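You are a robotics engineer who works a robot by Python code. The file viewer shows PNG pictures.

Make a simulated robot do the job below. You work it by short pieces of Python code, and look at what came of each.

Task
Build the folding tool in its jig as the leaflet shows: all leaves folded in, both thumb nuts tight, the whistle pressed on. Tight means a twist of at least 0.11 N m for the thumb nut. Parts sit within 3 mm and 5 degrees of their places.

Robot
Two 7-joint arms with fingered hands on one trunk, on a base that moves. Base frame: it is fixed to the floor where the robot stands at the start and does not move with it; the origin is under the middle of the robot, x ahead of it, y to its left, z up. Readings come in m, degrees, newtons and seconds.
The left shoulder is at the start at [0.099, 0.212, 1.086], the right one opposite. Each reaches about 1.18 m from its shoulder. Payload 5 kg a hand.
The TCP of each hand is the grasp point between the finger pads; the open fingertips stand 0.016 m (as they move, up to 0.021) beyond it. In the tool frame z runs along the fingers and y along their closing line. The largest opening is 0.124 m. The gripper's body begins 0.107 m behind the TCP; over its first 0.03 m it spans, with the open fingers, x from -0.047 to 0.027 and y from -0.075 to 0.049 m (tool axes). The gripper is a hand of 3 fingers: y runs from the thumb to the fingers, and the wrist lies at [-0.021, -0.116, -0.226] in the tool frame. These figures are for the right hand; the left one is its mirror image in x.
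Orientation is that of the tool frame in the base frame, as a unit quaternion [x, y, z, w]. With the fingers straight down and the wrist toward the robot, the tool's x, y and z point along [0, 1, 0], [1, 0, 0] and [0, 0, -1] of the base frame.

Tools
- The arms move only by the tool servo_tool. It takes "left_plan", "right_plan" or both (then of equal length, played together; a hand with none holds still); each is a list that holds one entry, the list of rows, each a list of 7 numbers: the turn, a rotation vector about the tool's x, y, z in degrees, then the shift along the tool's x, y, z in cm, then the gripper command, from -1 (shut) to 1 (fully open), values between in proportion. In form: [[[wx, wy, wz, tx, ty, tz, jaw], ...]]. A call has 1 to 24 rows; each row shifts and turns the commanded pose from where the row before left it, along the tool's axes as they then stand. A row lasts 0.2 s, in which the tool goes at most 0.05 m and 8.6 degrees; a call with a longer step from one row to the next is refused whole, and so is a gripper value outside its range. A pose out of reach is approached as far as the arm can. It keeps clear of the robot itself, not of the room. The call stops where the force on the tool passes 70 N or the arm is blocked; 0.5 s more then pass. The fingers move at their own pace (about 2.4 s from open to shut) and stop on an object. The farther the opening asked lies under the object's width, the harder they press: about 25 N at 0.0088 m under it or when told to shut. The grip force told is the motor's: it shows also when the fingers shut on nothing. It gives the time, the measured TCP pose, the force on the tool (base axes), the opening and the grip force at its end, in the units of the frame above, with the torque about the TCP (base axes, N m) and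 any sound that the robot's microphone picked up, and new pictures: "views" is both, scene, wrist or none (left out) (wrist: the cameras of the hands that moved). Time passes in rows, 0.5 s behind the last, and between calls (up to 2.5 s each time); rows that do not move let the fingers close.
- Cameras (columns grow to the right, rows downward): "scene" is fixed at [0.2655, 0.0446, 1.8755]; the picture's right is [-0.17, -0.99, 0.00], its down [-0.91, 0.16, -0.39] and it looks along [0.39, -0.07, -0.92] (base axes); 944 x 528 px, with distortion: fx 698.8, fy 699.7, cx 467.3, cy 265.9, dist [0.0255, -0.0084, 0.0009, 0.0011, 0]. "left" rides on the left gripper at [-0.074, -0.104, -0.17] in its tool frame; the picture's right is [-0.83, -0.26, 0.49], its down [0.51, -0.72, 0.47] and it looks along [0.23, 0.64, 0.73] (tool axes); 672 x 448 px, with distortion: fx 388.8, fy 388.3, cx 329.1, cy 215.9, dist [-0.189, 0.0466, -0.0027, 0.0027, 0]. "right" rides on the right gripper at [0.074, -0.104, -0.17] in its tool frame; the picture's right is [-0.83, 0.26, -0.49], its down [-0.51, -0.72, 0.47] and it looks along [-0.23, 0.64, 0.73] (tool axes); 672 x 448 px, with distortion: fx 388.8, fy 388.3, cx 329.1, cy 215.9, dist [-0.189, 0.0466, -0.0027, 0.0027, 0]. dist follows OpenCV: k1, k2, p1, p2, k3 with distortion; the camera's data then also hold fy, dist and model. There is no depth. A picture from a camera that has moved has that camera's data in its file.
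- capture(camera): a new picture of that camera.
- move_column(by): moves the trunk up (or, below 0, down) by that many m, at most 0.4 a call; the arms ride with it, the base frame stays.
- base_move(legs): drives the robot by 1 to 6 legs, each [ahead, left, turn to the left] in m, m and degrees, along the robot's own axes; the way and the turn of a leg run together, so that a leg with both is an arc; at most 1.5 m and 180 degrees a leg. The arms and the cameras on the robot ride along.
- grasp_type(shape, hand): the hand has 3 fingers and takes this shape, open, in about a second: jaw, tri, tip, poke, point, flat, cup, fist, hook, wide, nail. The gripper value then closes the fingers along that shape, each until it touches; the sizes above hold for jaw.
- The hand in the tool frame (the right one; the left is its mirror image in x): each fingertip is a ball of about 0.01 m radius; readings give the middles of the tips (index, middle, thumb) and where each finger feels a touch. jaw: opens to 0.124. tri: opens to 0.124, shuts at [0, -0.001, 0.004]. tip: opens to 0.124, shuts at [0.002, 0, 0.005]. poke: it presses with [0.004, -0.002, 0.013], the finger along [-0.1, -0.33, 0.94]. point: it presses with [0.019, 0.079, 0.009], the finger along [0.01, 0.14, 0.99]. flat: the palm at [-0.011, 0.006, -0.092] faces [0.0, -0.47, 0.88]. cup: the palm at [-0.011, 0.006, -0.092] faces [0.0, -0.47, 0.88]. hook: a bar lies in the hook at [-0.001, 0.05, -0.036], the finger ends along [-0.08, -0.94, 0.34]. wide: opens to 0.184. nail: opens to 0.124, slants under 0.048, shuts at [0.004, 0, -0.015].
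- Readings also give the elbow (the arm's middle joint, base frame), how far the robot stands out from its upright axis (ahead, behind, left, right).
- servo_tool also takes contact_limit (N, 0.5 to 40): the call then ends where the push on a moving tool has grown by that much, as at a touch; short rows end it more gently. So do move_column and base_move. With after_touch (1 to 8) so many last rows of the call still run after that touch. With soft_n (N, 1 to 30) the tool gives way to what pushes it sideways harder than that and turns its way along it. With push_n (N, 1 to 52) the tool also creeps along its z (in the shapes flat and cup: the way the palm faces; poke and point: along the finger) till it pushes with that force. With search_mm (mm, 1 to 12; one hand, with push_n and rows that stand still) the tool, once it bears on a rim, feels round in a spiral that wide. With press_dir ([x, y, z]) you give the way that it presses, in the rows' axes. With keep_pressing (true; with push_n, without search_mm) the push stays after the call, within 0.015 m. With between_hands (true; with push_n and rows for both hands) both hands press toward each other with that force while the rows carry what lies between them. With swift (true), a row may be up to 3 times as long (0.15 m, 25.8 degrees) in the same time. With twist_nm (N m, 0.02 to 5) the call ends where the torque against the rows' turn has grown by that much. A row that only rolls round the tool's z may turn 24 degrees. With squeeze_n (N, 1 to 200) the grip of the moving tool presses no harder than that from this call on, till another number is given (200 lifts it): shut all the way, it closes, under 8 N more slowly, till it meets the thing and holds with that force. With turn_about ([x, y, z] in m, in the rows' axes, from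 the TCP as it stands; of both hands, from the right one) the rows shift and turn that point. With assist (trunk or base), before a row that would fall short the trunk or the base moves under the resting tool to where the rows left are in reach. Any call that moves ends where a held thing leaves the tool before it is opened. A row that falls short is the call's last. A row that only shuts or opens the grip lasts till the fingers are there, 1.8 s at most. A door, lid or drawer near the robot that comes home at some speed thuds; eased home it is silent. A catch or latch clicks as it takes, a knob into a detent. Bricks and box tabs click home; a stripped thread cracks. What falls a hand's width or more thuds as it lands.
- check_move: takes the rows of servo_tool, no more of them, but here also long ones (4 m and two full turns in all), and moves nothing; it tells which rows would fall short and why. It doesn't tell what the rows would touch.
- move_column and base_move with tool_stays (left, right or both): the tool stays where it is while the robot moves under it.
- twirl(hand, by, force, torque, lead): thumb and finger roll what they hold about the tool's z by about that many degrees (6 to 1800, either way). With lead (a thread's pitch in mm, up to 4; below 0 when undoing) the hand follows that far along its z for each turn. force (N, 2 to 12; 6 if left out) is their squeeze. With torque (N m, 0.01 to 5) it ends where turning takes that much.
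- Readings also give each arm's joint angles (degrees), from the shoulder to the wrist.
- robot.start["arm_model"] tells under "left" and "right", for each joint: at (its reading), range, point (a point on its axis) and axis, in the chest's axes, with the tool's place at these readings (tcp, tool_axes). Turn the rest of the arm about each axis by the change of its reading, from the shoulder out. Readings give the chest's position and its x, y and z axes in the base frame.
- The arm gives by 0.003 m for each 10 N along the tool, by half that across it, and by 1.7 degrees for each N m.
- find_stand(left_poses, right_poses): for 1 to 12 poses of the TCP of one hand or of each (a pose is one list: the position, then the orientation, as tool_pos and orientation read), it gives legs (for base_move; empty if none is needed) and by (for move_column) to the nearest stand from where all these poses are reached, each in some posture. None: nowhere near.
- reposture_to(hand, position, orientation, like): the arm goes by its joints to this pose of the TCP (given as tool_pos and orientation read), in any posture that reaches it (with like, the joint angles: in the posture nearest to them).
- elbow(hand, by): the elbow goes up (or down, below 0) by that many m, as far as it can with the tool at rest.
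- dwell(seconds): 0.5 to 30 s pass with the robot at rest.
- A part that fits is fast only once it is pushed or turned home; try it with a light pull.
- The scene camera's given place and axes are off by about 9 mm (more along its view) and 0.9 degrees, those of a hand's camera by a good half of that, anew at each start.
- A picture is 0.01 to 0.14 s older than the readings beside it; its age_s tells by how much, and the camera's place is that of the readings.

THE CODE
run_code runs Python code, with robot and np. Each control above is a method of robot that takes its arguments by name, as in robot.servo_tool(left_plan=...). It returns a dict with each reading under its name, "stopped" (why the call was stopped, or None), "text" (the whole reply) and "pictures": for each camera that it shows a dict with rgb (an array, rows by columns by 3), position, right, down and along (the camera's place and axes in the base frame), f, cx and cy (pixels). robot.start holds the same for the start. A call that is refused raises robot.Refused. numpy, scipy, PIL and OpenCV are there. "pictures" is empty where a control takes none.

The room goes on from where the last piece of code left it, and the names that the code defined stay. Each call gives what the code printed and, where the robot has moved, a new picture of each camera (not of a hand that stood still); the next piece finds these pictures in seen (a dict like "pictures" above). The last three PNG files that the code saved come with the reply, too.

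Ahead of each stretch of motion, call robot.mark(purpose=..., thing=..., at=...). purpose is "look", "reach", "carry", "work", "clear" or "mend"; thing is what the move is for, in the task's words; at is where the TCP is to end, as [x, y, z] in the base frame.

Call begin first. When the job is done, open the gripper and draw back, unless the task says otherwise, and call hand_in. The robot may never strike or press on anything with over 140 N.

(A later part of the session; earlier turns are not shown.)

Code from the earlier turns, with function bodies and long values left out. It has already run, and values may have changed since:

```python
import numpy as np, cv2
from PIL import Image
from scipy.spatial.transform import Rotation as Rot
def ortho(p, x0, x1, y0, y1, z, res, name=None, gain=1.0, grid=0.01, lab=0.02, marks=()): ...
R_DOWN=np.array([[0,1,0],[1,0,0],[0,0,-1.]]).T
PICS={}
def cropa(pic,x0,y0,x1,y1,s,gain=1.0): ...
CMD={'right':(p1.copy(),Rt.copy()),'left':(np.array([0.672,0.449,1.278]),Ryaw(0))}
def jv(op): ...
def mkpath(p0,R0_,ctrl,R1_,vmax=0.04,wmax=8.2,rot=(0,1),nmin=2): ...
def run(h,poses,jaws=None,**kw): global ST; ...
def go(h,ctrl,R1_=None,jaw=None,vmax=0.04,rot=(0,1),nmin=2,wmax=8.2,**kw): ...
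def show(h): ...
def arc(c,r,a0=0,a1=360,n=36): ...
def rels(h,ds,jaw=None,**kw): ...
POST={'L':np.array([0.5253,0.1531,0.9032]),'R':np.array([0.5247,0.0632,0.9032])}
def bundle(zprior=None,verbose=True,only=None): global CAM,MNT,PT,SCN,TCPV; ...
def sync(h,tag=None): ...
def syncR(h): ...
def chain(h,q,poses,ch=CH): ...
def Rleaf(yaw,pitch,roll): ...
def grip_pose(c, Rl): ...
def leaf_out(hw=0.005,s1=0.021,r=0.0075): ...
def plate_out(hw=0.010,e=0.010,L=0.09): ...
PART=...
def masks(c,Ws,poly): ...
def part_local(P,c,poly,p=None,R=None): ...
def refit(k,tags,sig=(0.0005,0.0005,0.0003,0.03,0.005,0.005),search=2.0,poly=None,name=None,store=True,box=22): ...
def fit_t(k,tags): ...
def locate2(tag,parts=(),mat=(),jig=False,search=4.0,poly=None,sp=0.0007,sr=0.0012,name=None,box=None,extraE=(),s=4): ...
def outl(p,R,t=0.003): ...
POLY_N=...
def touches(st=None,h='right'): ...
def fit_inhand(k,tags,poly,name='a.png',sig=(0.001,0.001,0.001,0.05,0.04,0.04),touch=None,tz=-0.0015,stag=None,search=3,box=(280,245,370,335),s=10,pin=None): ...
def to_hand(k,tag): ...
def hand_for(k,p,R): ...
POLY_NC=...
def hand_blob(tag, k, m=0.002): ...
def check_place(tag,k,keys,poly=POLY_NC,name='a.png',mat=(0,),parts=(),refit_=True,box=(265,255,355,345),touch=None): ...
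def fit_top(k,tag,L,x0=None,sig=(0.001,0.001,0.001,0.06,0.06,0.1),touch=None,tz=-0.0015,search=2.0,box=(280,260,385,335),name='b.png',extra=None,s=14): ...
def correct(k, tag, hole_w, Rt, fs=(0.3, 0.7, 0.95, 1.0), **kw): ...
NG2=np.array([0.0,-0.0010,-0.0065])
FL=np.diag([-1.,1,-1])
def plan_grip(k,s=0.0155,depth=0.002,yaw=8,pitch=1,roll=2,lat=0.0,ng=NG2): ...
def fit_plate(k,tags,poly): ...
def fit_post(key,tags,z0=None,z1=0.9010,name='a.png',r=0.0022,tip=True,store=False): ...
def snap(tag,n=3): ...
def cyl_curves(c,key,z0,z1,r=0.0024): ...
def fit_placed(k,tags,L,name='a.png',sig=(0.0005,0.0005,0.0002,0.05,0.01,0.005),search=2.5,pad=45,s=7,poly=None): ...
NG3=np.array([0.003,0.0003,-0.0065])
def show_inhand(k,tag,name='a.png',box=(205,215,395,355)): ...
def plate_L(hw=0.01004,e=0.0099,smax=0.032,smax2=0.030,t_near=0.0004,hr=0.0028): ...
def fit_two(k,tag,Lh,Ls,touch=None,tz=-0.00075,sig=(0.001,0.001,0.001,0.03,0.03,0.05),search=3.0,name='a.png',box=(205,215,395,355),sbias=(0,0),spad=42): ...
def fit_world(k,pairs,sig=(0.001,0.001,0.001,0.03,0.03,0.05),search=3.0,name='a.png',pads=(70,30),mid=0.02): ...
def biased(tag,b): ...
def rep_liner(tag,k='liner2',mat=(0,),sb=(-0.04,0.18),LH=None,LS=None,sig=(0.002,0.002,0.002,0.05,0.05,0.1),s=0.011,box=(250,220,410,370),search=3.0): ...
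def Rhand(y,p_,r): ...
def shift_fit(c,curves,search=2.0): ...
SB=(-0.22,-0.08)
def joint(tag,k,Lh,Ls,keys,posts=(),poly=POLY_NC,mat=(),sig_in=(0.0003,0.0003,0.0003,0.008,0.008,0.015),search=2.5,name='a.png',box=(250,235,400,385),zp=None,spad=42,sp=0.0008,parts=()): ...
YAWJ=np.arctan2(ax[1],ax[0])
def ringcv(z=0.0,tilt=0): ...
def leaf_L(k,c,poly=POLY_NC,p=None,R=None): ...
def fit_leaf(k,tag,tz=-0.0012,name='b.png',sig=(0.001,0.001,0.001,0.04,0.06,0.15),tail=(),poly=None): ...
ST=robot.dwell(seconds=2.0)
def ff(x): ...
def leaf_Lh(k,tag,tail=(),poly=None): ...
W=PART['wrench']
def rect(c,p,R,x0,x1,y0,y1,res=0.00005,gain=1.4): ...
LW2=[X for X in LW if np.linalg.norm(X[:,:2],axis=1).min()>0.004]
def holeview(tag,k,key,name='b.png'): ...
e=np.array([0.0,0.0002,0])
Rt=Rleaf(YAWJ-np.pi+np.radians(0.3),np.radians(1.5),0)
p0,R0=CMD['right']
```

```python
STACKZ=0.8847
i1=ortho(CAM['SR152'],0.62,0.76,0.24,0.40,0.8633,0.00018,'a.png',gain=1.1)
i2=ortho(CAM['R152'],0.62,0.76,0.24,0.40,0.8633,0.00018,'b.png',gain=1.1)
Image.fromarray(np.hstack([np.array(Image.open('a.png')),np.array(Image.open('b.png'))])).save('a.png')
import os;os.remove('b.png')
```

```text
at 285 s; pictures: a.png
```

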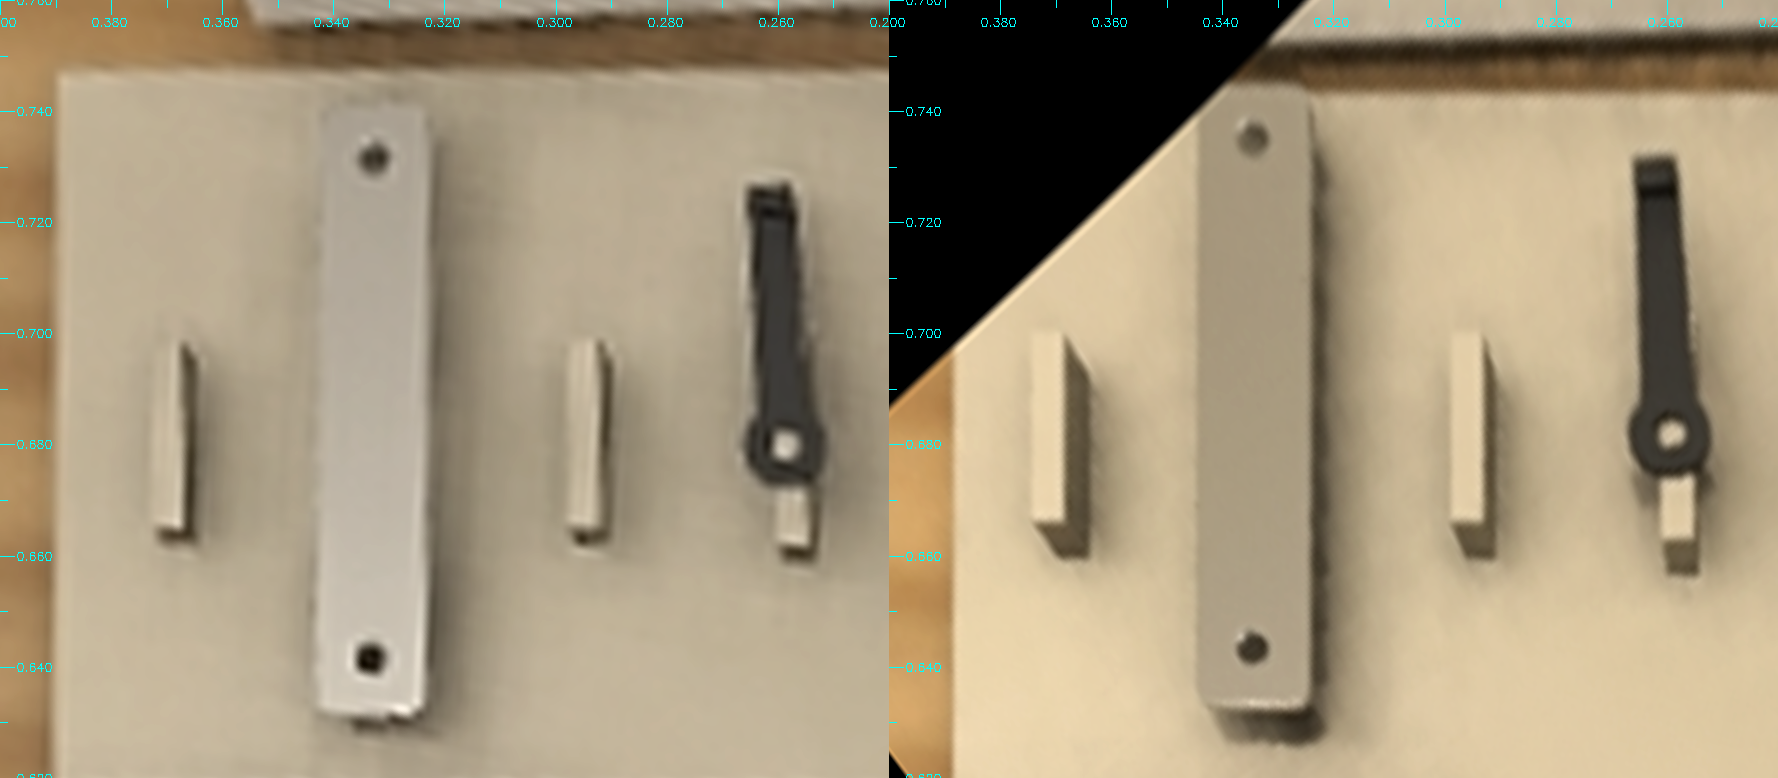

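```python
import inspect, time
for k,P in PART.items(): print(k,np.round(P['p'],4),P['t'],np.round(Rot.from_matrix(P['R']).as_euler('ZYX',degrees=True),1),P['holes'],[ (np.round(X[0],4).tolist(),np.round(X[-1],4).tolist(),len(X)) for X in P['out']])
print(NG2,NG3,FL)
```

```text
blue [0.5269 0.1528 0.8802] 0.003 [-92.2   1.5  -0.1] [(0, 0)] [([0.0044, 0.0061, 0.0], [0.0044, -0.0061, 0.0], 30), ([0.0075, -0.005, 0.0], [0.021, -0.005, 0.0], 10), ([0.011, 0.005, 0.0], [0.0065, 0.005, 0.0], 6), ([0.036, 0.003, 0.0], [0.0305, 0.003, 0.0], 7), ([0.029, 0.0032, 0.0], [0.025, 0.0043, 0.0], 5)]
wrench [0.5259 0.1531 0.8847] 0.003 [-90.1   0.    0. ] [(0, 0)] [([0.0051, 0.0055, 0.0], [0.0051, -0.0055, 0.0], 30), ([0.0075, -0.0043, 0.0], [0.024, -0.0043, 0.0], 10), ([0.024, 0.0043, 0.0], [0.0075, 0.0043, 0.0], 10)]
file [0.6649 0.2194 0.8662] 0.003 [-0.  0.  0.] [(0, 0)] [([0.0044, 0.0061, 0.0], [0.0044, -0.0061, 0.0], 30)]
yellow [0.5255 0.0632 0.885 ] 0.003 [89.   0.2 -0.2] [(0, 0)] [([0.0054, 0.0052, 0.0], [0.0054, -0.0052, 0.0], 30), ([0.0075, -0.004, 0.0], [0.028, -0.004, 0.0], 10), ([0.028, 0.004, 0.0], [0.0075, 0.004, 0.0], 10), ([0.0288, -0.0045, 0.0], [0.0288, 0.0045, 0.0], 24)]
opener [0.5261 0.0636 0.8803] 0.003 [89.   1.5  0.1] [(0, 0)] [([0.0044, 0.0061, 0.0], [0.0044, -0.0061, 0.0], 30), ([0.0075, -0.005, 0.0], [0.019, -0.005, 0.0], 10), ([0.019, 0.005, 0.0], [0.0075, 0.005, 0.0], 10)]
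red [ 0.6698 -0.0429  0.8664] 0.003 [0. 0. 0.] [(0, 0)] [([0.0044, 0.0061, 0.0], [0.0044, -0.0061, 0.0], 30)]
clip [0.6799 0.2589 0.8642] 0.001 [0. 0. 0.] [(0, 0)] [([0.0044, 0.0061, 0.0], [0.0044, -0.0061, 0.0], 30)]
ring [0.6603 0.1436 0.8642] 0.001 [0. 0. 0.] [(0, 0)] [([0.0044, 0.0061, 0.0], [0.0044, -0.0061, 0.0], 30)]
liner1 [0.6411 0.3322 0.8648] 0.0015 [-0.2  0.   0. ] [(0, 0), (0.09, 0)] [([-0.007, -0.01, 0.0], [0.097, -0.01, 0.0], 50), ([0.1, -0.007, 0.0], [0.1, 0.007, 0.0], 8), ([0.097, 0.01, 0.0], [-0.007, 0.01, 0.0], 50), ([-0.01, 0.007, 0.0], [-0.01, -0.007, 0.0], 8)]
liner2 [0.5258 0.0632 0.8817] 0.0015 [89.9  0.   0. ] [] [([-0.007, -0.01, 0.0], [0.097, -0.01, 0.0], 50), ([0.1, -0.007, 0.0], [0.1, 0.007, 0.0], 8), ([0.097, 0.01, 0.0], [-0.007, 0.01, 0.0], 50), ([-0.01, 0.007, 0.0], [-0.01, -0.007, 0.0], 8)]
top [ 0.6408 -0.0052  0.8671] 0.004 [-0.1  0.   0. ] [(0, 0), (0.09, 0)] [([-0.008, -0.011, 0.0], [0.098, -0.011, 0.0], 50), ([0.101, -0.008, 0.0], [0.101, 0.008, 0.0], 8), ([0.098, 0.011, 0.0], [-0.008, 0.011, 0.0], 50), ([-0.011, 0.008, 0.0], [-0.011, -0.008, 0.0], 8)]
[ 0.     -0.001  -0.0065] [ 0.003   0.0003 -0.0065] [[-1.  0.  0.]
 [ 0.  1.  0.]
 [ 0.  0. -1.]]
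at 285 s; pictures: none, as the robot has not moved
```

```python
snap('R153')
cS=CAM['SR153']
ortho(cS,0.44,0.80,-0.20,0.42,0.864,0.0004,'a.png',gain=1.2,grid=0.01,lab=0.04)
Image.fromarray(cropa(PICS['R153'],0,0,672,448,2,1.2)).save('b.png')
show('right');print(TCPV.keys() and list(TCPV.keys())[-5:], list(CAM.keys())[-10:])
print(SCN, SB)
```

```text
t 284.9 right [0.5321 0.1394 0.9141] -cmd mm [1.8 0.3 0.3] ypr [-6.41  4.14  0.01] F [-0.2, 0.2, 0.2] T [-0.05, 0.02, 0.0] open 0.0126 grip 0.2
   q [146.2, 23.2, -121.3, 120.5, 65.4, -68.4, 110.1] elbow [0.3833, -0.2613, 1.3534] tips [[0.0052, 0.0169, -0.0141], [-0.0133, -0.0048, -0.0576], [0.0034, -0.0175, -0.0169]]
    ["right joints allow a turn about the tool's z of: [110.0, -60.0]"]
['R148', 'R149', 'R150', 'R151', 'R152'] ['R148', 'SR149', 'R149', 'SR150', 'R150', 'SR151', 'R151', 'SR152', 'R152', 'SR153']
(array([0.2605, 0.0444, 1.9088]), array([[-0.1755, -0.9064,  0.3841],
       [-0.9844,  0.1577, -0.0776],
       [ 0.0098, -0.3918, -0.92  ]])) (-0.22, -0.08)
at 285 s; pictures: a.png, b.png
```

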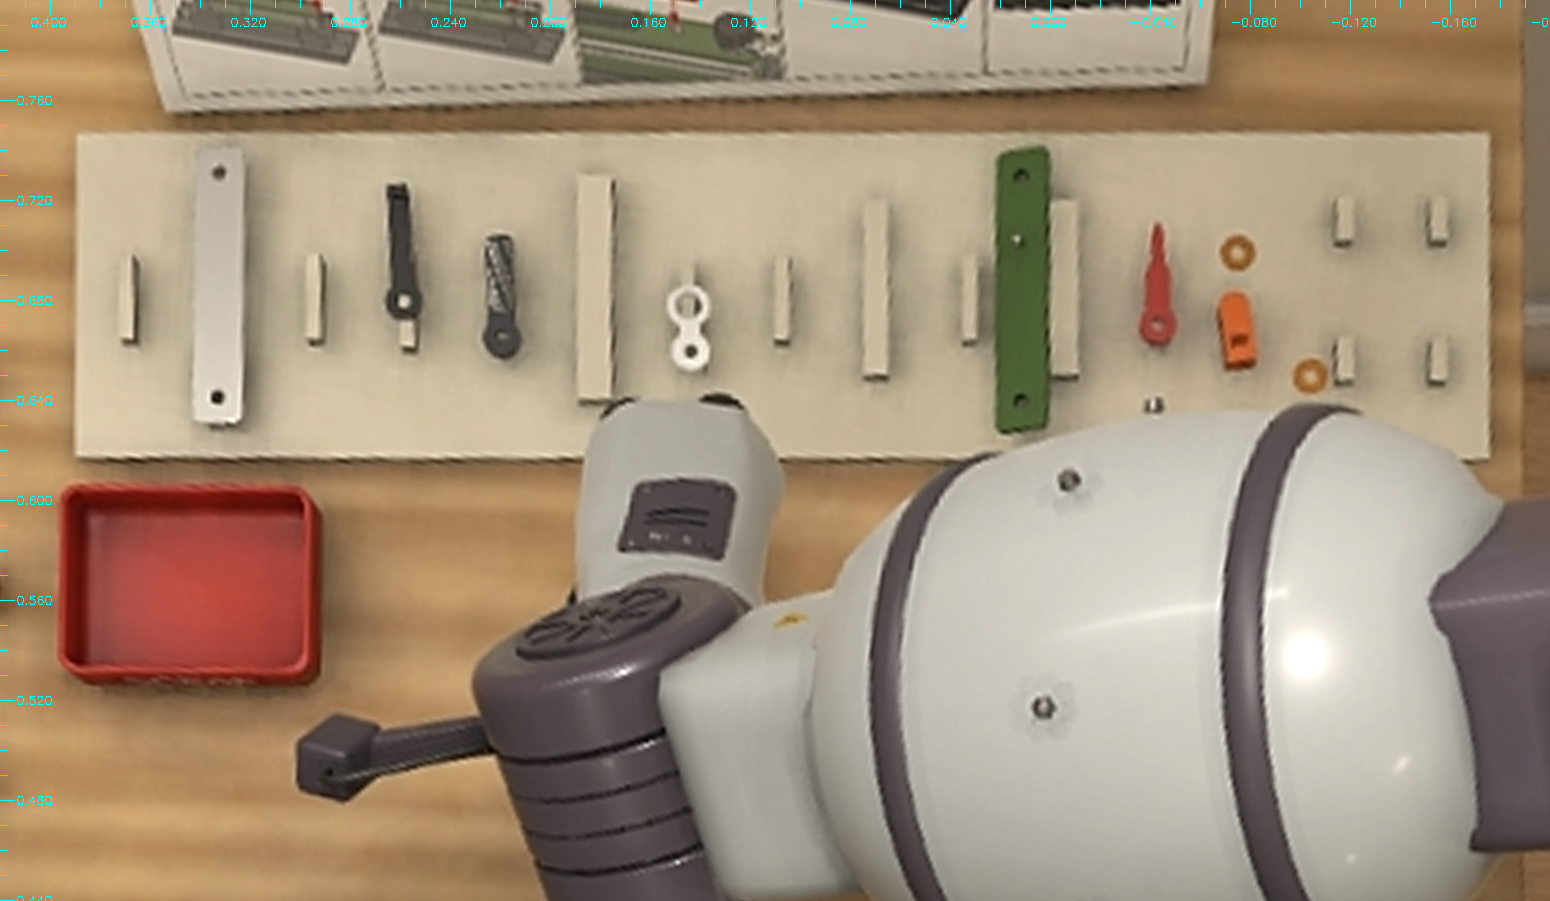

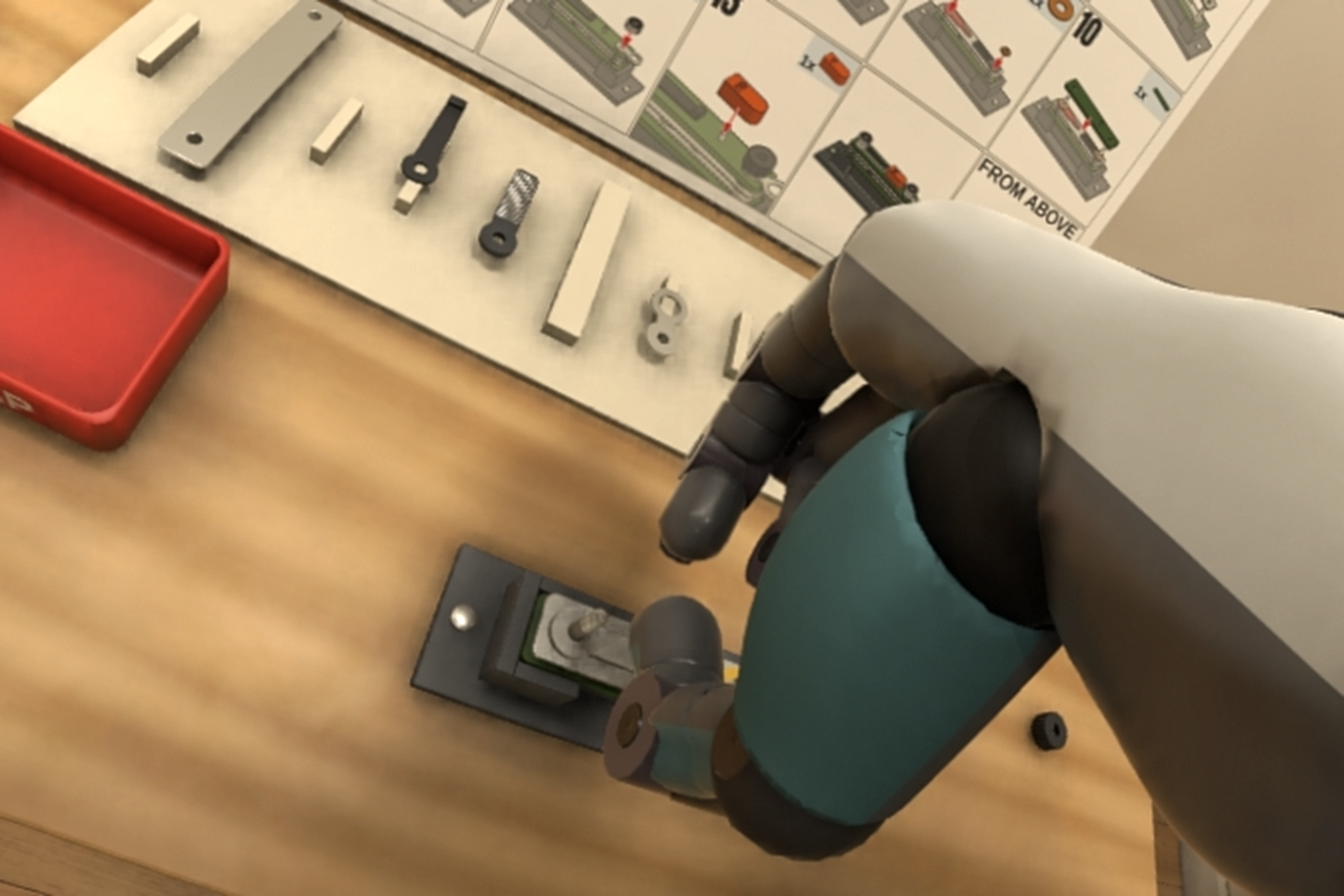

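```python
tp,tR,E=locate2('R153',(),mat=(0,3),jig=True,poly=POLY_NC,search=4)
P=PART['liner1']
Lall=P['out']+[arc([0,0,0],0.0027,0,360,14),arc([0.09,0,0],0.0027,0,360,14)]
p_old=P['p'].copy();R_old=P['R'].copy()
Lr=part_local(P,CAM['R153'],POLY_NC)
fit_world('liner1',[('R153',Lr),('SR153',part_local(P,CAM['SR153'],[]))],sig=(0.001,0.001,0.0001,0.02,0.001,0.001),pads=(70,45),mid=0.045)
print(p_old)
pg,Rg=plan_grip('liner1',s=0.064,depth=0.0025,yaw=6,pitch=4,roll=1.5,ng=np.array([0.003,-0.0012,-0.0065]))
print(pg,np.round(Rot.from_matrix(Rg@R_DOWN.T).as_euler('ZYX',degrees=True),2))
print('edges',[np.round((P['tp']+P['tR']@[0.064,l,0])*1000,1) for l in (0.01,-0.01)])
sync('right','R153');syncR('right')
path=mkpath(*CMD['right'],[CMD['right'][0]+[0.02,0.03,0.04],pg+[-0.02,-0.03,0.075],pg+[0,0,0.018]],Rg,0.04,8.2,(0,0.9))
print(len(path))
pp,Rp=hand_for('liner1',np.r_[POST['R'][:2],0.8862],Rleaf(YAWJ,0,0))
print(pp,np.round(Rot.from_matrix(Rp@R_DOWN.T).as_euler('ZYX',degrees=True),2))
path2=mkpath(pg,Rg,[pg+[0,0,0.06],pp+[0,0,0.09],pp+[0,0,0.025]],Rp)
q=chain('right',ST['right_joint angles'],path[1::2]+[(pg,Rg)]+path2[1::3]+[(pp,Rp)])
```

```text
edge rms px 0.25 med 0.22 n 164 used 164
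R153 tcp [0.5311 0.14   0.9153] d [-0.98  0.55  1.21 -0.24 -0.11 -0.2 ]
edge rms px 0.29 med 0.27 n 286 used 277
liner1 [0.6418 0.3327 0.8648] ypr [-0.34  0.   -0.03]
[0.6411 0.3322 0.8648]
[0.7084 0.333  0.8556] [83.67  1.94  3.82]
edges [array([ 4.2,  8.7, -9.3]), array([  2.1, -11.2,  -8.7])]
16
[0.5252 0.1298 0.877 ] [173.95   1.91   3.82]
[0.532 0.142 0.917] e 0.0000 m 23.6 [ 129.   30. -103.  120.   59.  -83.  100.] elbow [ 0.395 -0.306  1.236]
[0.544 0.156 0.928] e 0.0000 m 25.4 [124.  32. -96. 119.  58. -78.  83.] elbow [ 0.39  -0.321  1.2  ]
[0.574 0.188 0.935] e 0.0000 m 32.0 [120.  30. -90. 112.  61. -71.  62.] elbow [ 0.396 -0.311  1.172]
[0.614 0.23  0.932] e 0.0000 m 42.8 [116.  26. -86. 101.  68. -64.  39.] elbow [ 0.41  -0.277  1.147]
[0.653 0.271 0.921] e 0.0000 m 42.7 [114.  20. -83.  88.  78. -60.  14.] elbow [ 0.424 -0.228  1.125]
[0.687 0.307 0.902] e 0.0000 m 35.2 [111.  12. -80.  73.  90. -61. -14.] elbow [ 0.434 -0.166  1.106]
[0.704 0.328 0.882] e 0.0000 m 29.3 [110.   6. -79.  61.  97. -65. -33.] elbow [ 0.436 -0.118  1.096]
[0.708 0.333 0.874] e 0.0000 m 28.2 [110.   5. -79.  59.  98. -64. -35.] elbow [ 0.436 -0.108  1.093]
[0.708 0.333 0.856] e 0.0000 m 28.0 [109.   5. -80.  58.  97. -63. -35.] elbow [ 0.435 -0.106  1.084]
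[0.708 0.333 0.86 ] e 0.0000 m 27.5 [109.   5. -80.  57.  99. -65. -38.] elbow [ 0.435 -0.103  1.087]
[0.678 0.3   0.898] e 0.0000 m 28.4 [112.   5. -79.  57. 109. -77. -59.] elbow [ 0.439 -0.11   1.111]
[0.608 0.222 0.928] e 0.0000 m 28.0 [116.  14. -85.  71. 119. -87. -75.] elbow [ 0.436 -0.182  1.142]
[0.541 0.147 0.926] e 0.0000 m 22.5 [121.  21. -94.  84. 125. -93. -93.] elbow [ 0.424 -0.238  1.181]
[0.525 0.13  0.902] e 0.0000 m 20.0 [ 124.   20. -101.   86.  126.  -95. -108.] elbow [ 0.427 -0.229  1.201]
[0.525 0.13  0.877] e 0.0000 m 21.2 [ 123.   20. -102.   86.  125.  -94. -109.] elbow [ 0.427 -0.227  1.188]
at 285 s; pictures: a.png
```

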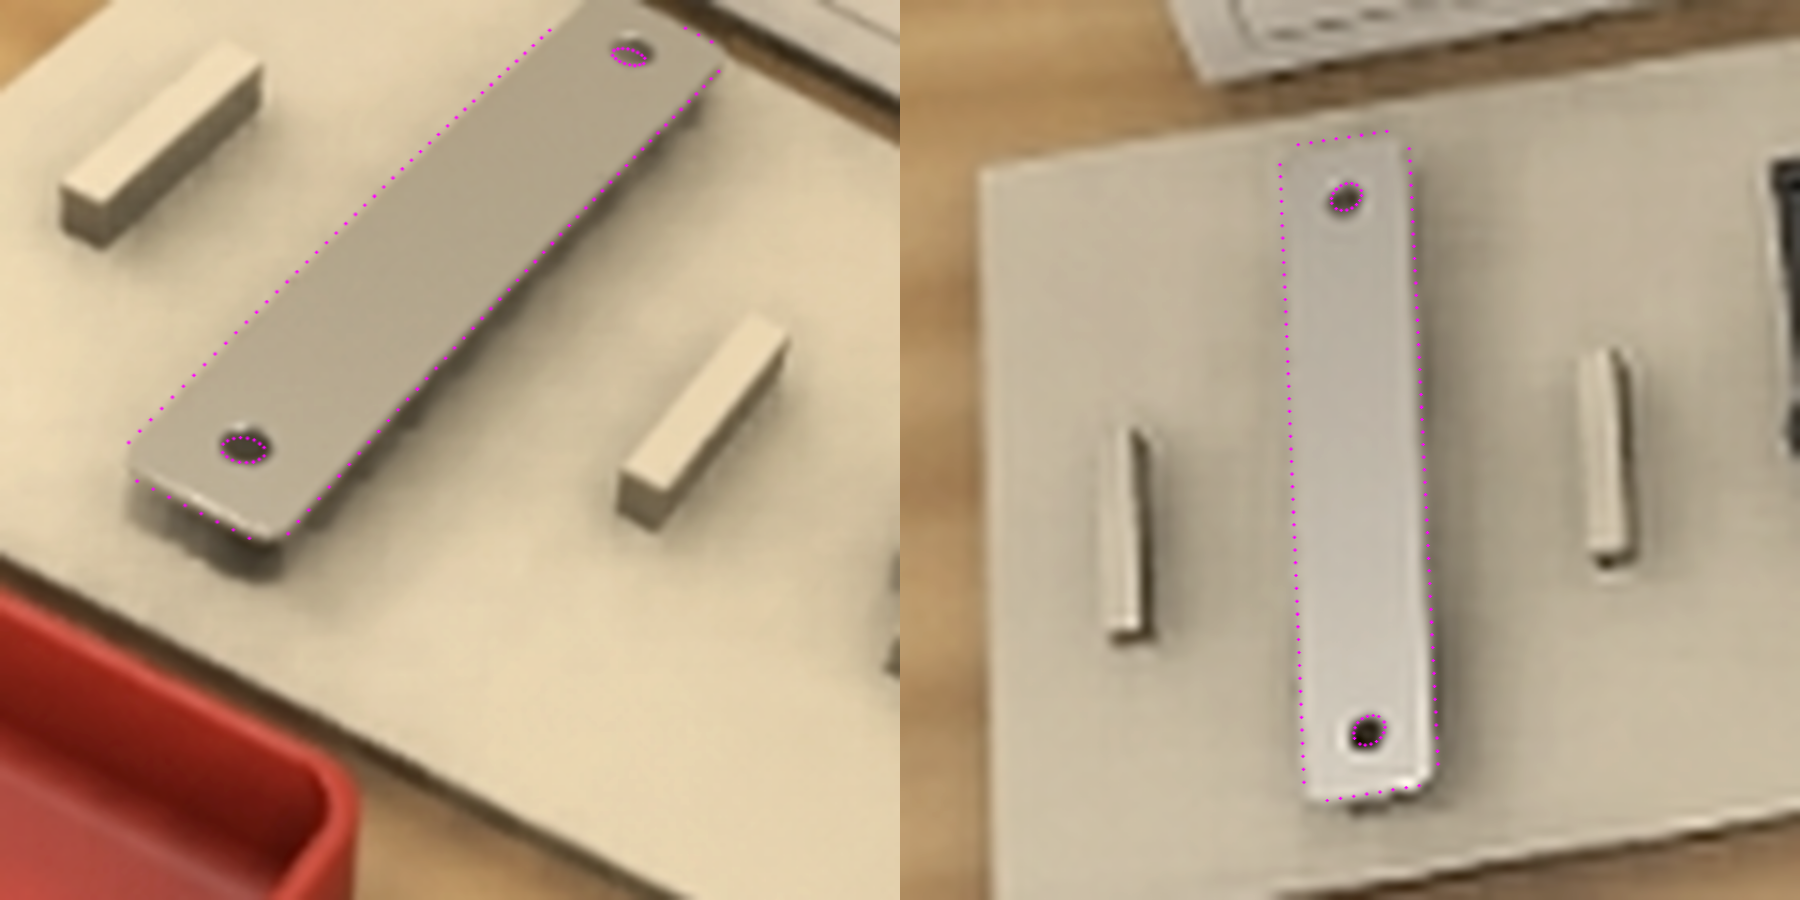

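```python
NGL=np.array([0.003,-0.0012,-0.0065])
pg,Rg=plan_grip('liner1',s=0.061,depth=0.0025,yaw=6,pitch=4,roll=1.5,ng=NGL)
robot.mark(purpose='reach',thing='liner',at=[float(v) for v in pg])
sync('right');syncR('right')
p0=CMD['right'][0]
path=mkpath(*CMD['right'],[p0+[0.02,0.03,0.035],pg+[-0.02,-0.03,0.07],pg+[0,0,0.014]],Rg,0.04,8.2,(0,0.9))
n=len(path)-1
run('right',path,[jv(0.022)]*n,views='none')
show('right')
snap('R154')
tp,tR,E=locate2('R154',('liner1',),mat=(0,),poly=POLY_N,search=5,name='a.png',box=(150,150,480,448),s=3)
to_hand('liner1','R154');P=PART['liner1']
print(P['tp'],np.round(Rot.from_matrix(FL@P['tR']).as_euler('ZYX',degrees=True),2))
print('edges',[np.round((P['tp']+P['tR']@[0.061,l,0])*1000,1) for l in (0.01,-0.01)], pg)
```

```text
t 288.3 right [0.7031 0.3337 0.8695] -cmd mm [-2.3  0.7 -0.1] ypr [83.77  2.28  4.01] F [0.1, -0.7, -0.3] T [0.03, -0.02, -0.02] open 0.0206 grip 0.1
   q [119.2, 5.6, -97.8, 60.2, 115.8, -54.6, -37.0] elbow [0.4439, -0.1119, 1.1567] tips [[0.0047, 0.0208, -0.0152], [-0.0133, -0.0048, -0.0576], [0.003, -0.0211, -0.0164]]
    ["right joints allow a turn about the tool's z of: [160.0, -40.0]"]
edge rms px 0.35 med 0.27 n 121 used 121
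R154 tcp [0.7039 0.3337 0.8716] d [ 0.8  -0.05  2.08  0.04  0.    0.1 ]
[ 0.061  -0.0073  0.0114] [ 5.81 -4.21  1.81]
edges [array([1.5, 8.8, 6.6]), array([ -0.6, -11.1,   7.2])] [0.7054 0.333  0.8556]
at 288 s; pictures: scene, right, a.png
```

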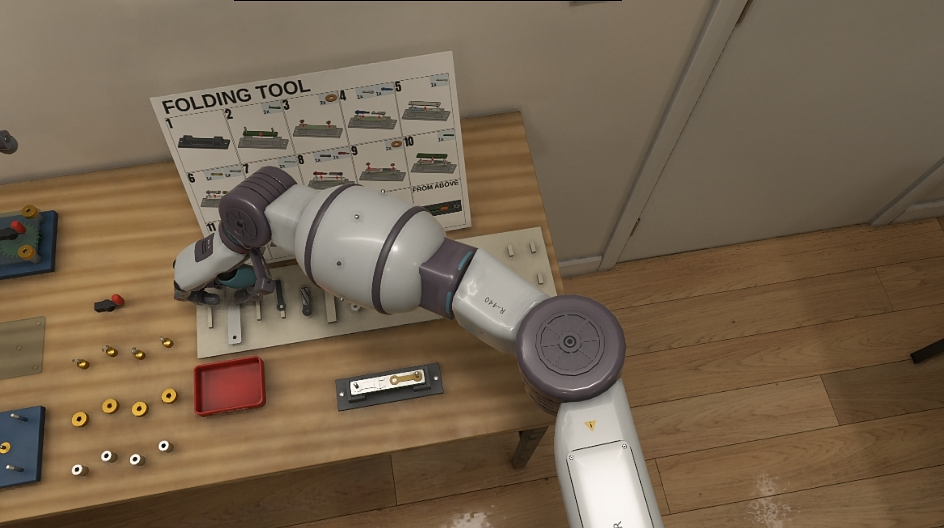

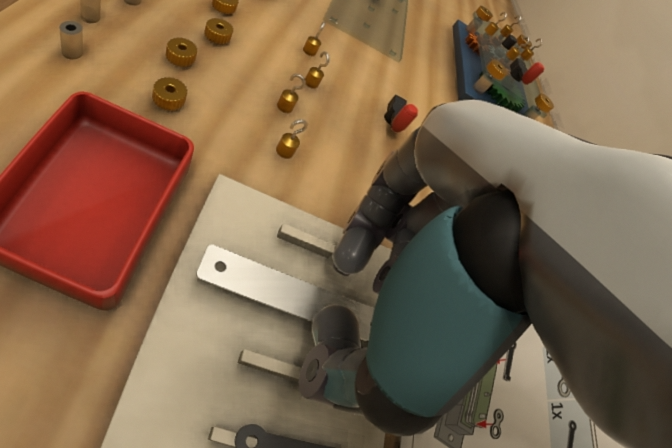

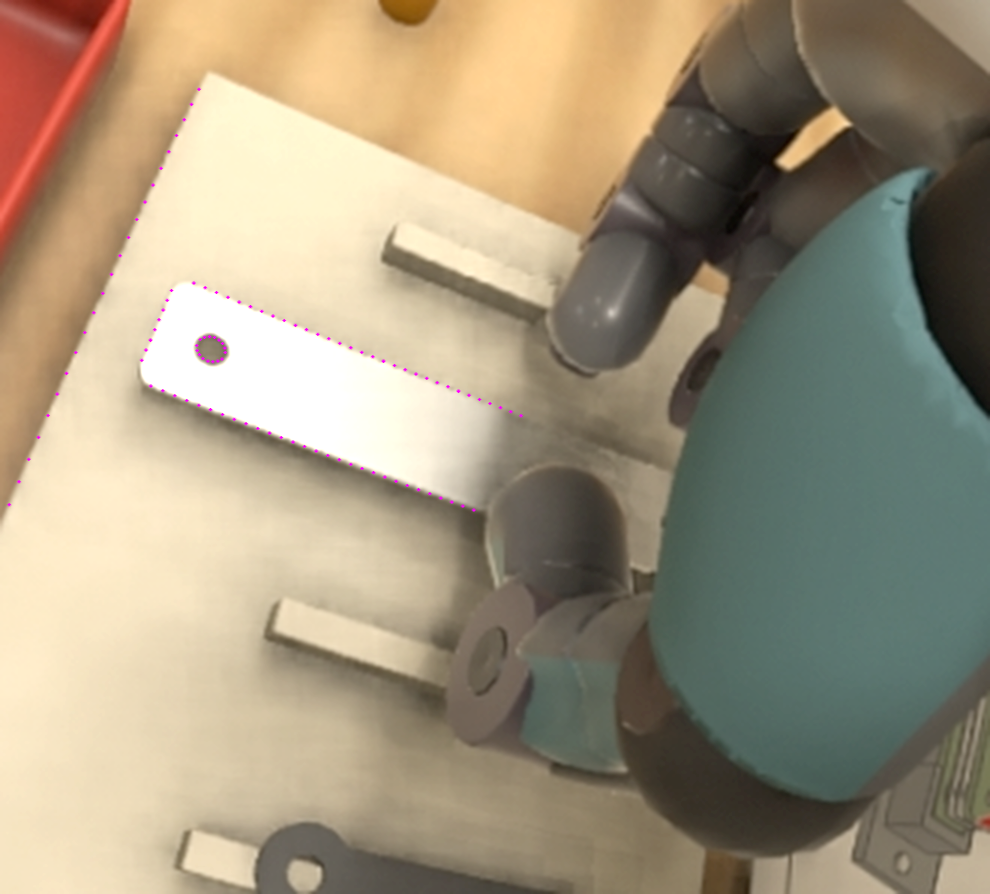

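```python
for t in list(TCPV.keys())[-75:]:
    if t in PICS and 'tp' in PICS[t]:
        p=PICS[t];e=Rot.from_matrix(p['tR']@R_DOWN.T).as_euler('ZYX',degrees=True)
        print(t,np.round(p['tp'],4),np.round(e,1),np.round((TCPV[t][0]-p['tp'])*1000,1))
```

```text
R78 [0.5287 0.1389 0.891 ] [-8.3 -2.  19.8] [-2.1 -1.2  1.5]
R79 [0.5271 0.1374 0.8829] [-8.3 -1.9 19.7] [-0.4  0.2  1.9]
R80 [0.5286 0.1344 0.8835] [-8.6  1.3  4.9] [-1.5  0.4  2.5]
R81 [0.5269 0.1352 0.8794] [-8.6  1.3  4.9] [-0.8  0.   1. ]
R82 [0.5264 0.1348 0.871 ] [-8.6  1.3  4.9] [-0.6  0.4  2.2]
R83 [0.5266 0.1324 0.9098] [-8.6  1.3  4.9] [-0.7  0.2  1.9]
R84 [0.686  0.034  0.8664] [81.5  1.8  0.9] [ 0.4 -0.3  0.1]
R85 [0.6865 0.0327 0.8599] [81.5  1.8  0.9] [-0.4 -0.4 -0.7]
R86 [0.6869 0.0333 0.8573] [81.5  1.8  0.9] [-0.8 -1.1 -0. ]
R87 [0.6856 0.0327 0.857 ] [81.5  1.8  0.9] [0.7 0.4 0.3]
R88 [0.6873 0.0325 0.8715] [81.5  1.8  0.9] [-0.3  0.3 -0.2]
R89 [0.5243 0.0812 0.9041] [170.4   8.9  -1.5] [-0.6  1.4 -0.7]
R90 [0.5275 0.0795 0.8978] [170.4   8.9  -1.5] [-1.1  0.8  0.3]
R91 [0.5272 0.0791 0.8925] [170.4   8.9  -1.5] [-0.7  0.9  0.3]
R92 [0.5287 0.0809 0.8724] [170.4   8.9  -1.5] [-1.1 -1.   1.4]
R93 [0.5279 0.0826 0.9124] [170.4   8.9  -1.5] [-1.4  0.4 -0.1]
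R94 [0.5271 0.0997 0.8761] [172.3   0.1  -0.4] [-1.   1.3 -0.4]
R95 [0.5272 0.101  0.8711] [172.1   0.1  -0.5] [-1.1  0.7 -0.2]
R96 [0.5239 0.102  0.8718] [172.1   0.1  -0.5] [-1.   0.5  0.4]
R97 [0.689  0.0692 0.8679] [82.5 -2.5 -1.4] [ 0.9  0.3 -0.3]
R98 [0.6887 0.0681 0.8563] [82.6 -2.7 -1.4] [0.7 1.1 1. ]
R99 [0.6887 0.0679 0.8561] [82.6 -2.7 -1.4] [0.8 1.1 1.1]
R100 [0.6877 0.0683 0.8542] [82.6 -2.7 -1.4] [0.8 0.9 1.8]
R101 [0.6878 0.0683 0.8547] [82.6 -2.7 -1.4] [0.7 0.9 1.7]
R102 [0.6903 0.0698 0.8712] [82.6 -2.7 -1.4] [-0.3  0.5  0.6]
R103 [0.6717 0.0745 0.902 ] [106.1  -2.1  -2.5] [-1.5  0.4  1.5]
R104 [0.6487 0.058  0.8687] [113.9  -0.4  -7.4] [-0.2  0.3  0.5]
R105 [0.648  0.0559 0.8546] [113.9  -0.3  -7.3] [1.2 0.7 0.5]
R106 [0.6494 0.0554 0.8524] [113.9  -0.3  -7.3] [-0.4  0.4  0.7]
R107 [0.6501 0.0572 0.8542] [114.1   3.2  -6.8] [-1.   0.1  0.7]
R108 [0.6491 0.0563 0.8553] [114.2   3.1  -6.7] [0.  1.1 0.9]
R109 [0.65   0.0558 0.8546] [113.7   8.8  -6.7] [-0.1  0.9  0.9]
R110 [0.6508 0.0554 0.8553] [113.7   8.8  -6.7] [-0.9  1.2  1.7]
R111 [0.6491 0.0579 0.8621] [113.7   8.8  -6.7] [ 0.5 -1.2  2. ]
R112 [0.6301 0.0667 0.8642] [97.3  8.8 -6.9] [ 0.5 -1.   1.8]
R113 [0.632  0.0629 0.8608] [97.3  8.8 -6.9] [ 0.7 -0.7  1.6]
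R114 [0.6217 0.0479 0.8539] [83.8 -4.2 -1. ] [-1.1  0.4  1.3]
R115 [0.6207 0.0488 0.8512] [83.7 -4.1 -1. ] [ 0.5 -0.5  0.3]
R116 [0.6214 0.047  0.8495] [83.7 -4.1 -1. ] [-0.3  0.2  1.6]
R117 [0.5867 0.0375 0.8502] [92.1 -4.3 -1. ] [ 0.1 -0.   0. ]
R118 [0.612  0.0398 0.849 ] [92.   2.3 -2.4] [0.4 0.1 0.5]
R119 [0.6127 0.0381 0.8468] [92.   2.3 -2.4] [-0.9 -0.3  0.1]
R120 [0.6125 0.0382 0.8473] [92.1  2.2 -2.4] [-0.8 -0.2  0.1]
R121 [0.6106 0.0374 0.8527] [92.1  2.2 -2.5] [0.7 0.  0.8]
R122 [0.6106 0.0374 0.8526] [92.1  2.2 -2.5] [ 0.7 -0.   0.8]
R123 [0.6106 0.0374 0.8526] [92.1  2.2 -2.5] [ 0.7 -0.   0.8]
R124 [0.5252 0.087  0.9055] [175.1  -0.8   7.8] [-1.  -0.1 -0.1]
R125 [0.5235 0.0865 0.8957] [174.   -1.3   7.3] [0.1 0.2 1. ]
R126 [0.5255 0.0864 0.8924] [174.1  -1.2   7.4] [-1.6 -0.4  0.6]
R127 [0.5238 0.0865 0.8885] [174.1  -1.2   7.4] [ 0.7  1.  -0.8]
R128 [0.5263 0.0882 0.8742] [174.6  -2.2   7.6] [-2.4 -0.5  0. ]
R130 [0.6886 0.107  0.8703] [81.9  2.1  0.5] [ 0.6 -0.6  1.3]
R131 [0.6873 0.1077 0.8569] [83.4  2.1  0.7] [-0.4 -0.9  0.9]
R132 [0.6856 0.108  0.8561] [83.5 -0.6  1.1] [ 1.3 -0.7  0.4]
R133 [0.6862 0.1078 0.8565] [83.5 -0.6  1. ] [ 0.6 -0.6  1.7]
R134 [0.6871 0.1083 0.8627] [83.5 -0.6  1. ] [-0.3 -1.2  0.8]
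R136 [0.522  0.0793 0.9024] [-179.1  -18.6    2.8] [-1.2  1.4 -0.9]
R137 [0.5244 0.0787 0.8989] [-179.   -17.5    1.7] [-1.4  0.6  1.4]
R138 [0.5226 0.0785 0.8996] [-178.9  -17.5    1.7] [-0.7  0.9 -0.6]
R139 [0.5237 0.0782 0.8931] [-179.   -17.5    1.7] [-1.   0.4 -0.2]
R140 [0.5217 0.0804 0.8801] [-178.3  -16.7   -0. ] [-0.8 -0.5 -1.2]
R141 [0.5243 0.0819 0.9153] [-178.3  -16.7   -0. ] [-2.2  0.5  0.9]
R142 [0.6746 0.372  0.8693] [86.1  3.   1. ] [ 1.  -0.5  0. ]
R143 [0.6774 0.3692 0.858 ] [88.2  2.9  0.3] [ 1.4 -0.3  0.3]
R144 [0.6775 0.3688 0.858 ] [88.2  2.9  0.3] [ 0.  -0.3 -0.6]
R145 [0.6778 0.3691 0.8656] [88.2  2.9  0.3] [-0.3 -0.9 -0.7]
R146 [0.5266 0.1334 0.9051] [-8.1  5.8  0.8] [-0.   0.4 -0.2]
R147 [0.5265 0.1359 0.9005] [-6.4  5.1  0.4] [-1.5 -0.   1.6]
R148 [0.5263 0.1334 0.8973] [-6.2  5.3  0.6] [-0.3  1.   2.3]
R149 [0.528  0.1347 0.8975] [-6.3  5.2  0.8] [-1.7  0.6  1.8]
R150 [0.527  0.1354 0.8911] [-6.3  5.2  0.8] [-0.2  0.5  2.1]
R151 [0.5263 0.1351 0.8778] [-6.4  4.1  0. ] [-0.7  0.9  1.7]
R152 [0.5321 0.1394 0.9141] [-6.4  4.1  0. ] [-1.2  0.6  2. ]
R153 [0.5321 0.1394 0.9141] [-6.4  4.1  0. ] [-1.   0.6  1.2]
R154 [0.7031 0.3337 0.8695] [83.8  2.3  4. ] [ 0.8 -0.   2.1]
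at 288 s; pictures: none, as the robot has not moved
```

```python
pg,Rg=plan_grip('liner1',s=0.061,depth=0.0025,yaw=6,pitch=4,roll=1.5,ng=NGL)
tp,tR=TCPV['R154'];CMD['right']=(tp-[0,0,0.0007],tR.copy())
go('right',pg,Rg,vmax=0.004,contact_limit=3,views='none');show('right')
snap('R155')
tp,tR,E=locate2('R155',('liner1',),mat=(0,),poly=POLY_N,search=4,name='a.png',box=(150,150,480,448),s=3)
to_hand('liner1','R155');P=PART['liner1']
print(P['tp'],np.round(Rot.from_matrix(FL@P['tR']).as_euler('ZYX',degrees=True),2))
print('edges',[np.round((P['tp']+P['tR']@[0.061,l,0])*1000,1) for l in (0.01,-0.01)], pg)
Image.fromarray(cropa(PICS['R155'],280,220,400,340,8,1.3)).save('b.png')
```

```text
t 289.9 right [0.7052 0.3327 0.8527] -cmd mm [-0.2 -0.3 -2.9] ypr [83.74  1.68  3.47] F [0.7, 0.1, 1.1] T [-0.01, 0.04, -0.03] open 0.0206 grip 0.0
   q [117.8, 5.8, -97.6, 60.1, 114.8, -53.3, -37.6] elbow [0.4441, -0.1155, 1.1459] tips [[0.0047, 0.0208, -0.0152], [-0.0133, -0.0048, -0.0576], [0.003, -0.0211, -0.0164]]
    ['right_touch: [[0.0103, 0.0316, -0.011], -, -]', "right joints allow a turn about the tool's z of: [160.0, -40.0]"]
edge rms px 0.32 med 0.25 n 116 used 112
R155 tcp [0.706  0.3324 0.8555] d [ 0.81 -0.35  2.75  0.04  0.02  0.02]
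[ 0.0643 -0.0069 -0.0053] [ 5.91 -3.64  1.25]
edges [array([ 4.8,  9.3, -9.3]), array([  2.7, -10.6,  -8.9])] [0.7054 0.333  0.8556]
at 290 s; pictures: scene, right, a.png, b.png
```

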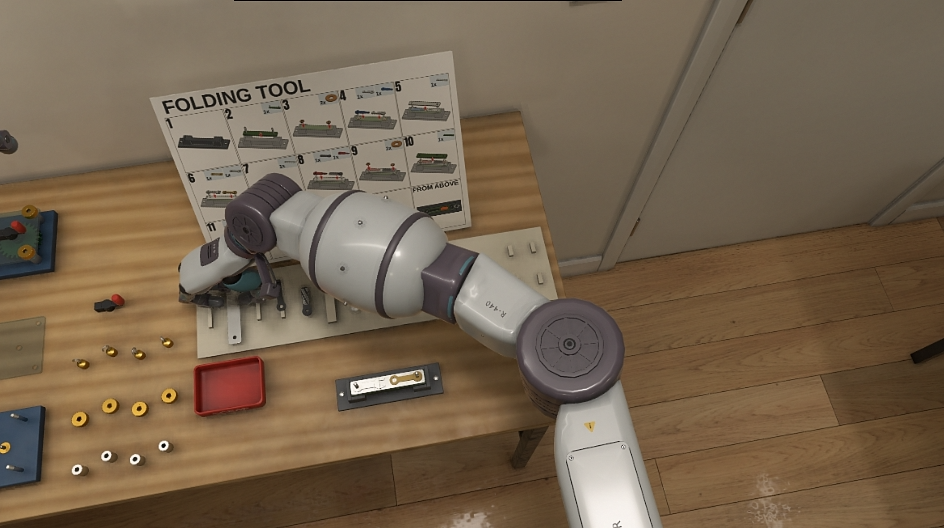

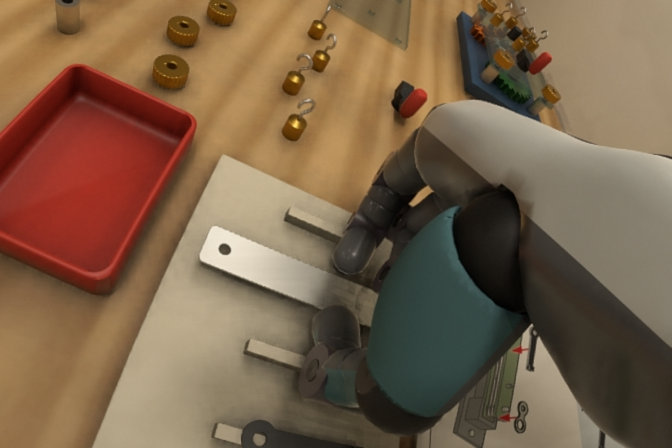

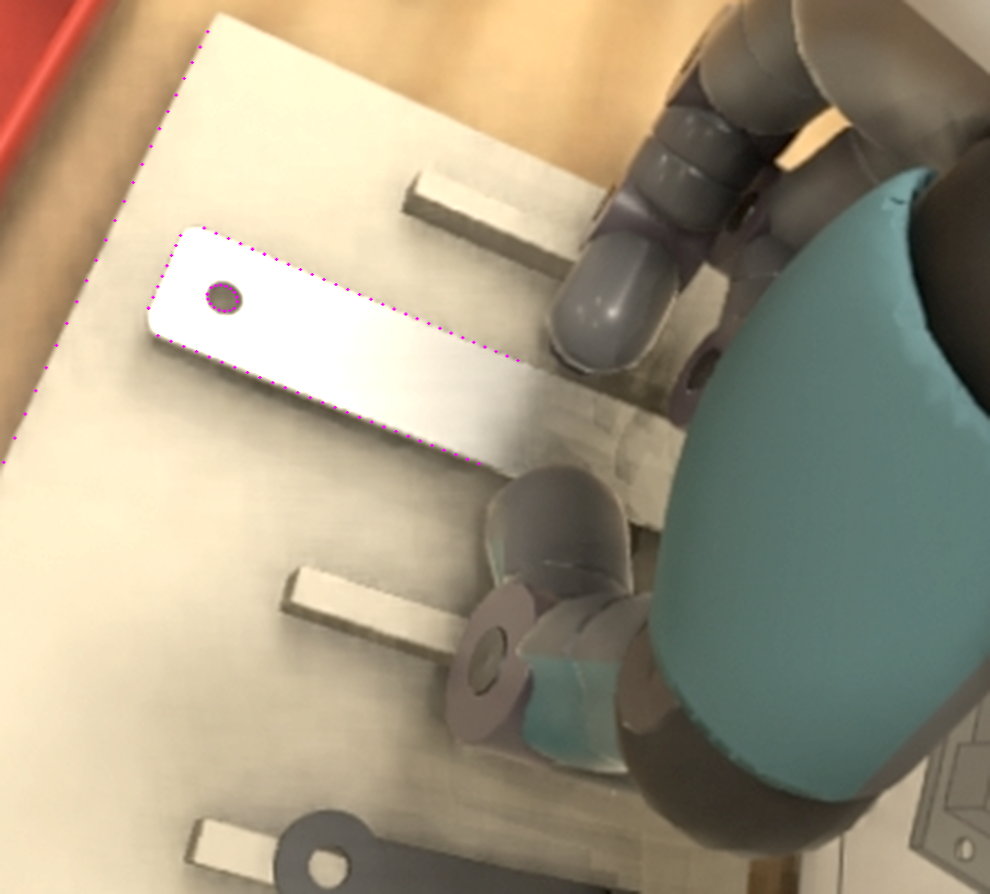

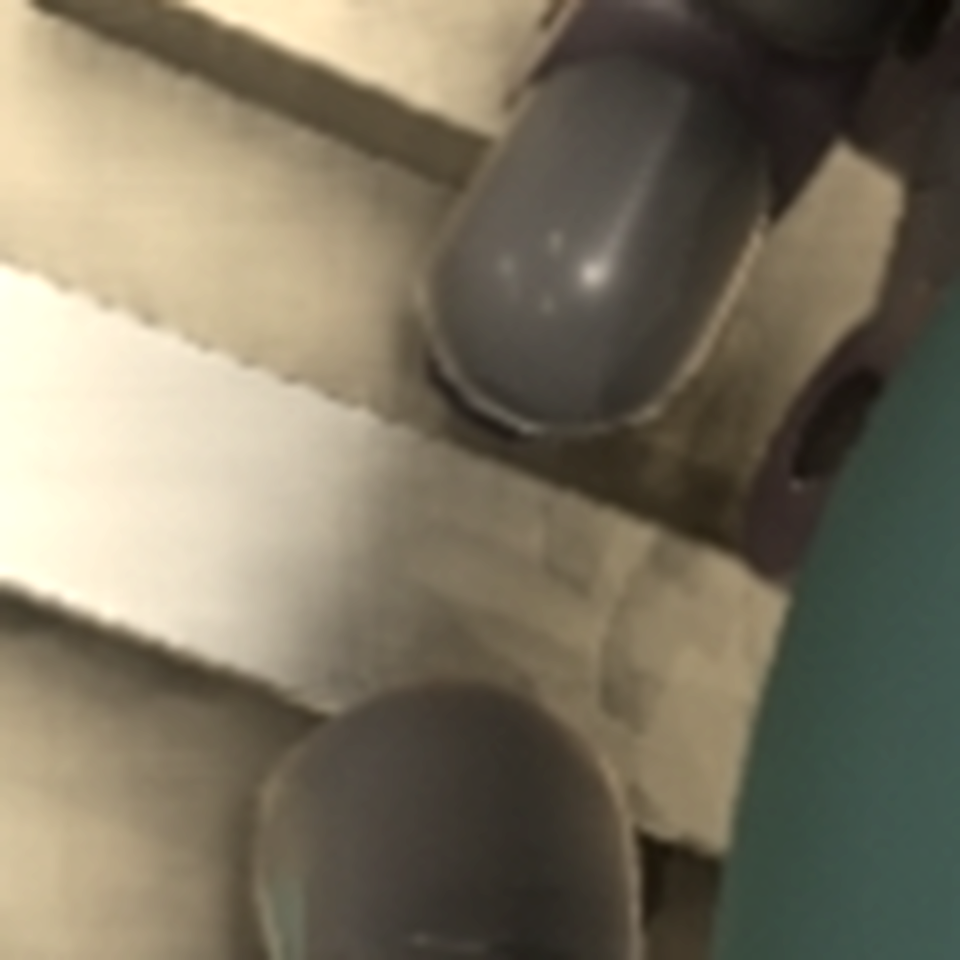

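```python
P=PART['clip']
Lc=[arc([0,0,0],0.0075,50,310,30),arc([0,0,0],0.0027,0,360,14)]
fit_world('clip',[('R153',part_local(P,CAM['R153'],POLY_NC)),('SR153',part_local(P,CAM['SR153'],[]))],sig=(0.001,0.001,0.0001,0.001,0.001,0.001),pads=(25,15),mid=0.0,name='b.png')
for parts,mat in [(('liner1','clip'),(0,)),(('liner1',),(0,3)),(('liner1','clip'),(0,3))]:
    for t in ('R154','R155'):
        tp,tR,E=locate2(t,parts,mat=mat,poly=POLY_N,search=4,name='a.png',box=(100,130,430,448),s=3,sp=0.002)
to_hand('liner1','R155');P=PART['liner1']
print('edges',[np.round((P['tp']+P['tR']@[0.061,l,0])*1000,1) for l in (0.01,-0.01)])
```

```text
edge rms px 0.28 med 0.23 n 90 used 90
clip [0.6807 0.2583 0.8643] ypr [0.03 0.   0.  ]
edge rms px 0.33 med 0.20 n 151 used 145
R154 tcp [0.7038 0.3346 0.8704] d [0.73 0.89 0.88 0.   0.   0.1 ]
edge rms px 0.31 med 0.21 n 151 used 139
R155 tcp [0.7058 0.3338 0.8532] d [ 0.63  1.14  0.54 -0.    0.01  0.04]
edge rms px 0.26 med 0.17 n 146 used 127
R154 tcp [0.7037 0.3346 0.8689] d [ 0.63  0.92 -0.65  0.01  0.01  0.08]
edge rms px 0.26 med 0.13 n 140 used 121
R155 tcp [0.7057 0.334  0.8516] d [ 0.52  1.29 -1.13  0.01  0.    0.02]
edge rms px 0.33 med 0.25 n 176 used 166
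R154 tcp [0.7038 0.3346 0.8692] d [ 0.68  0.89 -0.27 -0.12  0.03  0.14]
edge rms px 0.31 med 0.21 n 175 used 154
R155 tcp [0.7058 0.3338 0.852 ] d [ 0.57  1.13 -0.69 -0.14  0.02  0.09]
edges [array([  4.6,   7.8, -12.8]), array([  2.5, -12.1, -12.3])]
at 290 s; pictures: b.png, a.png
```

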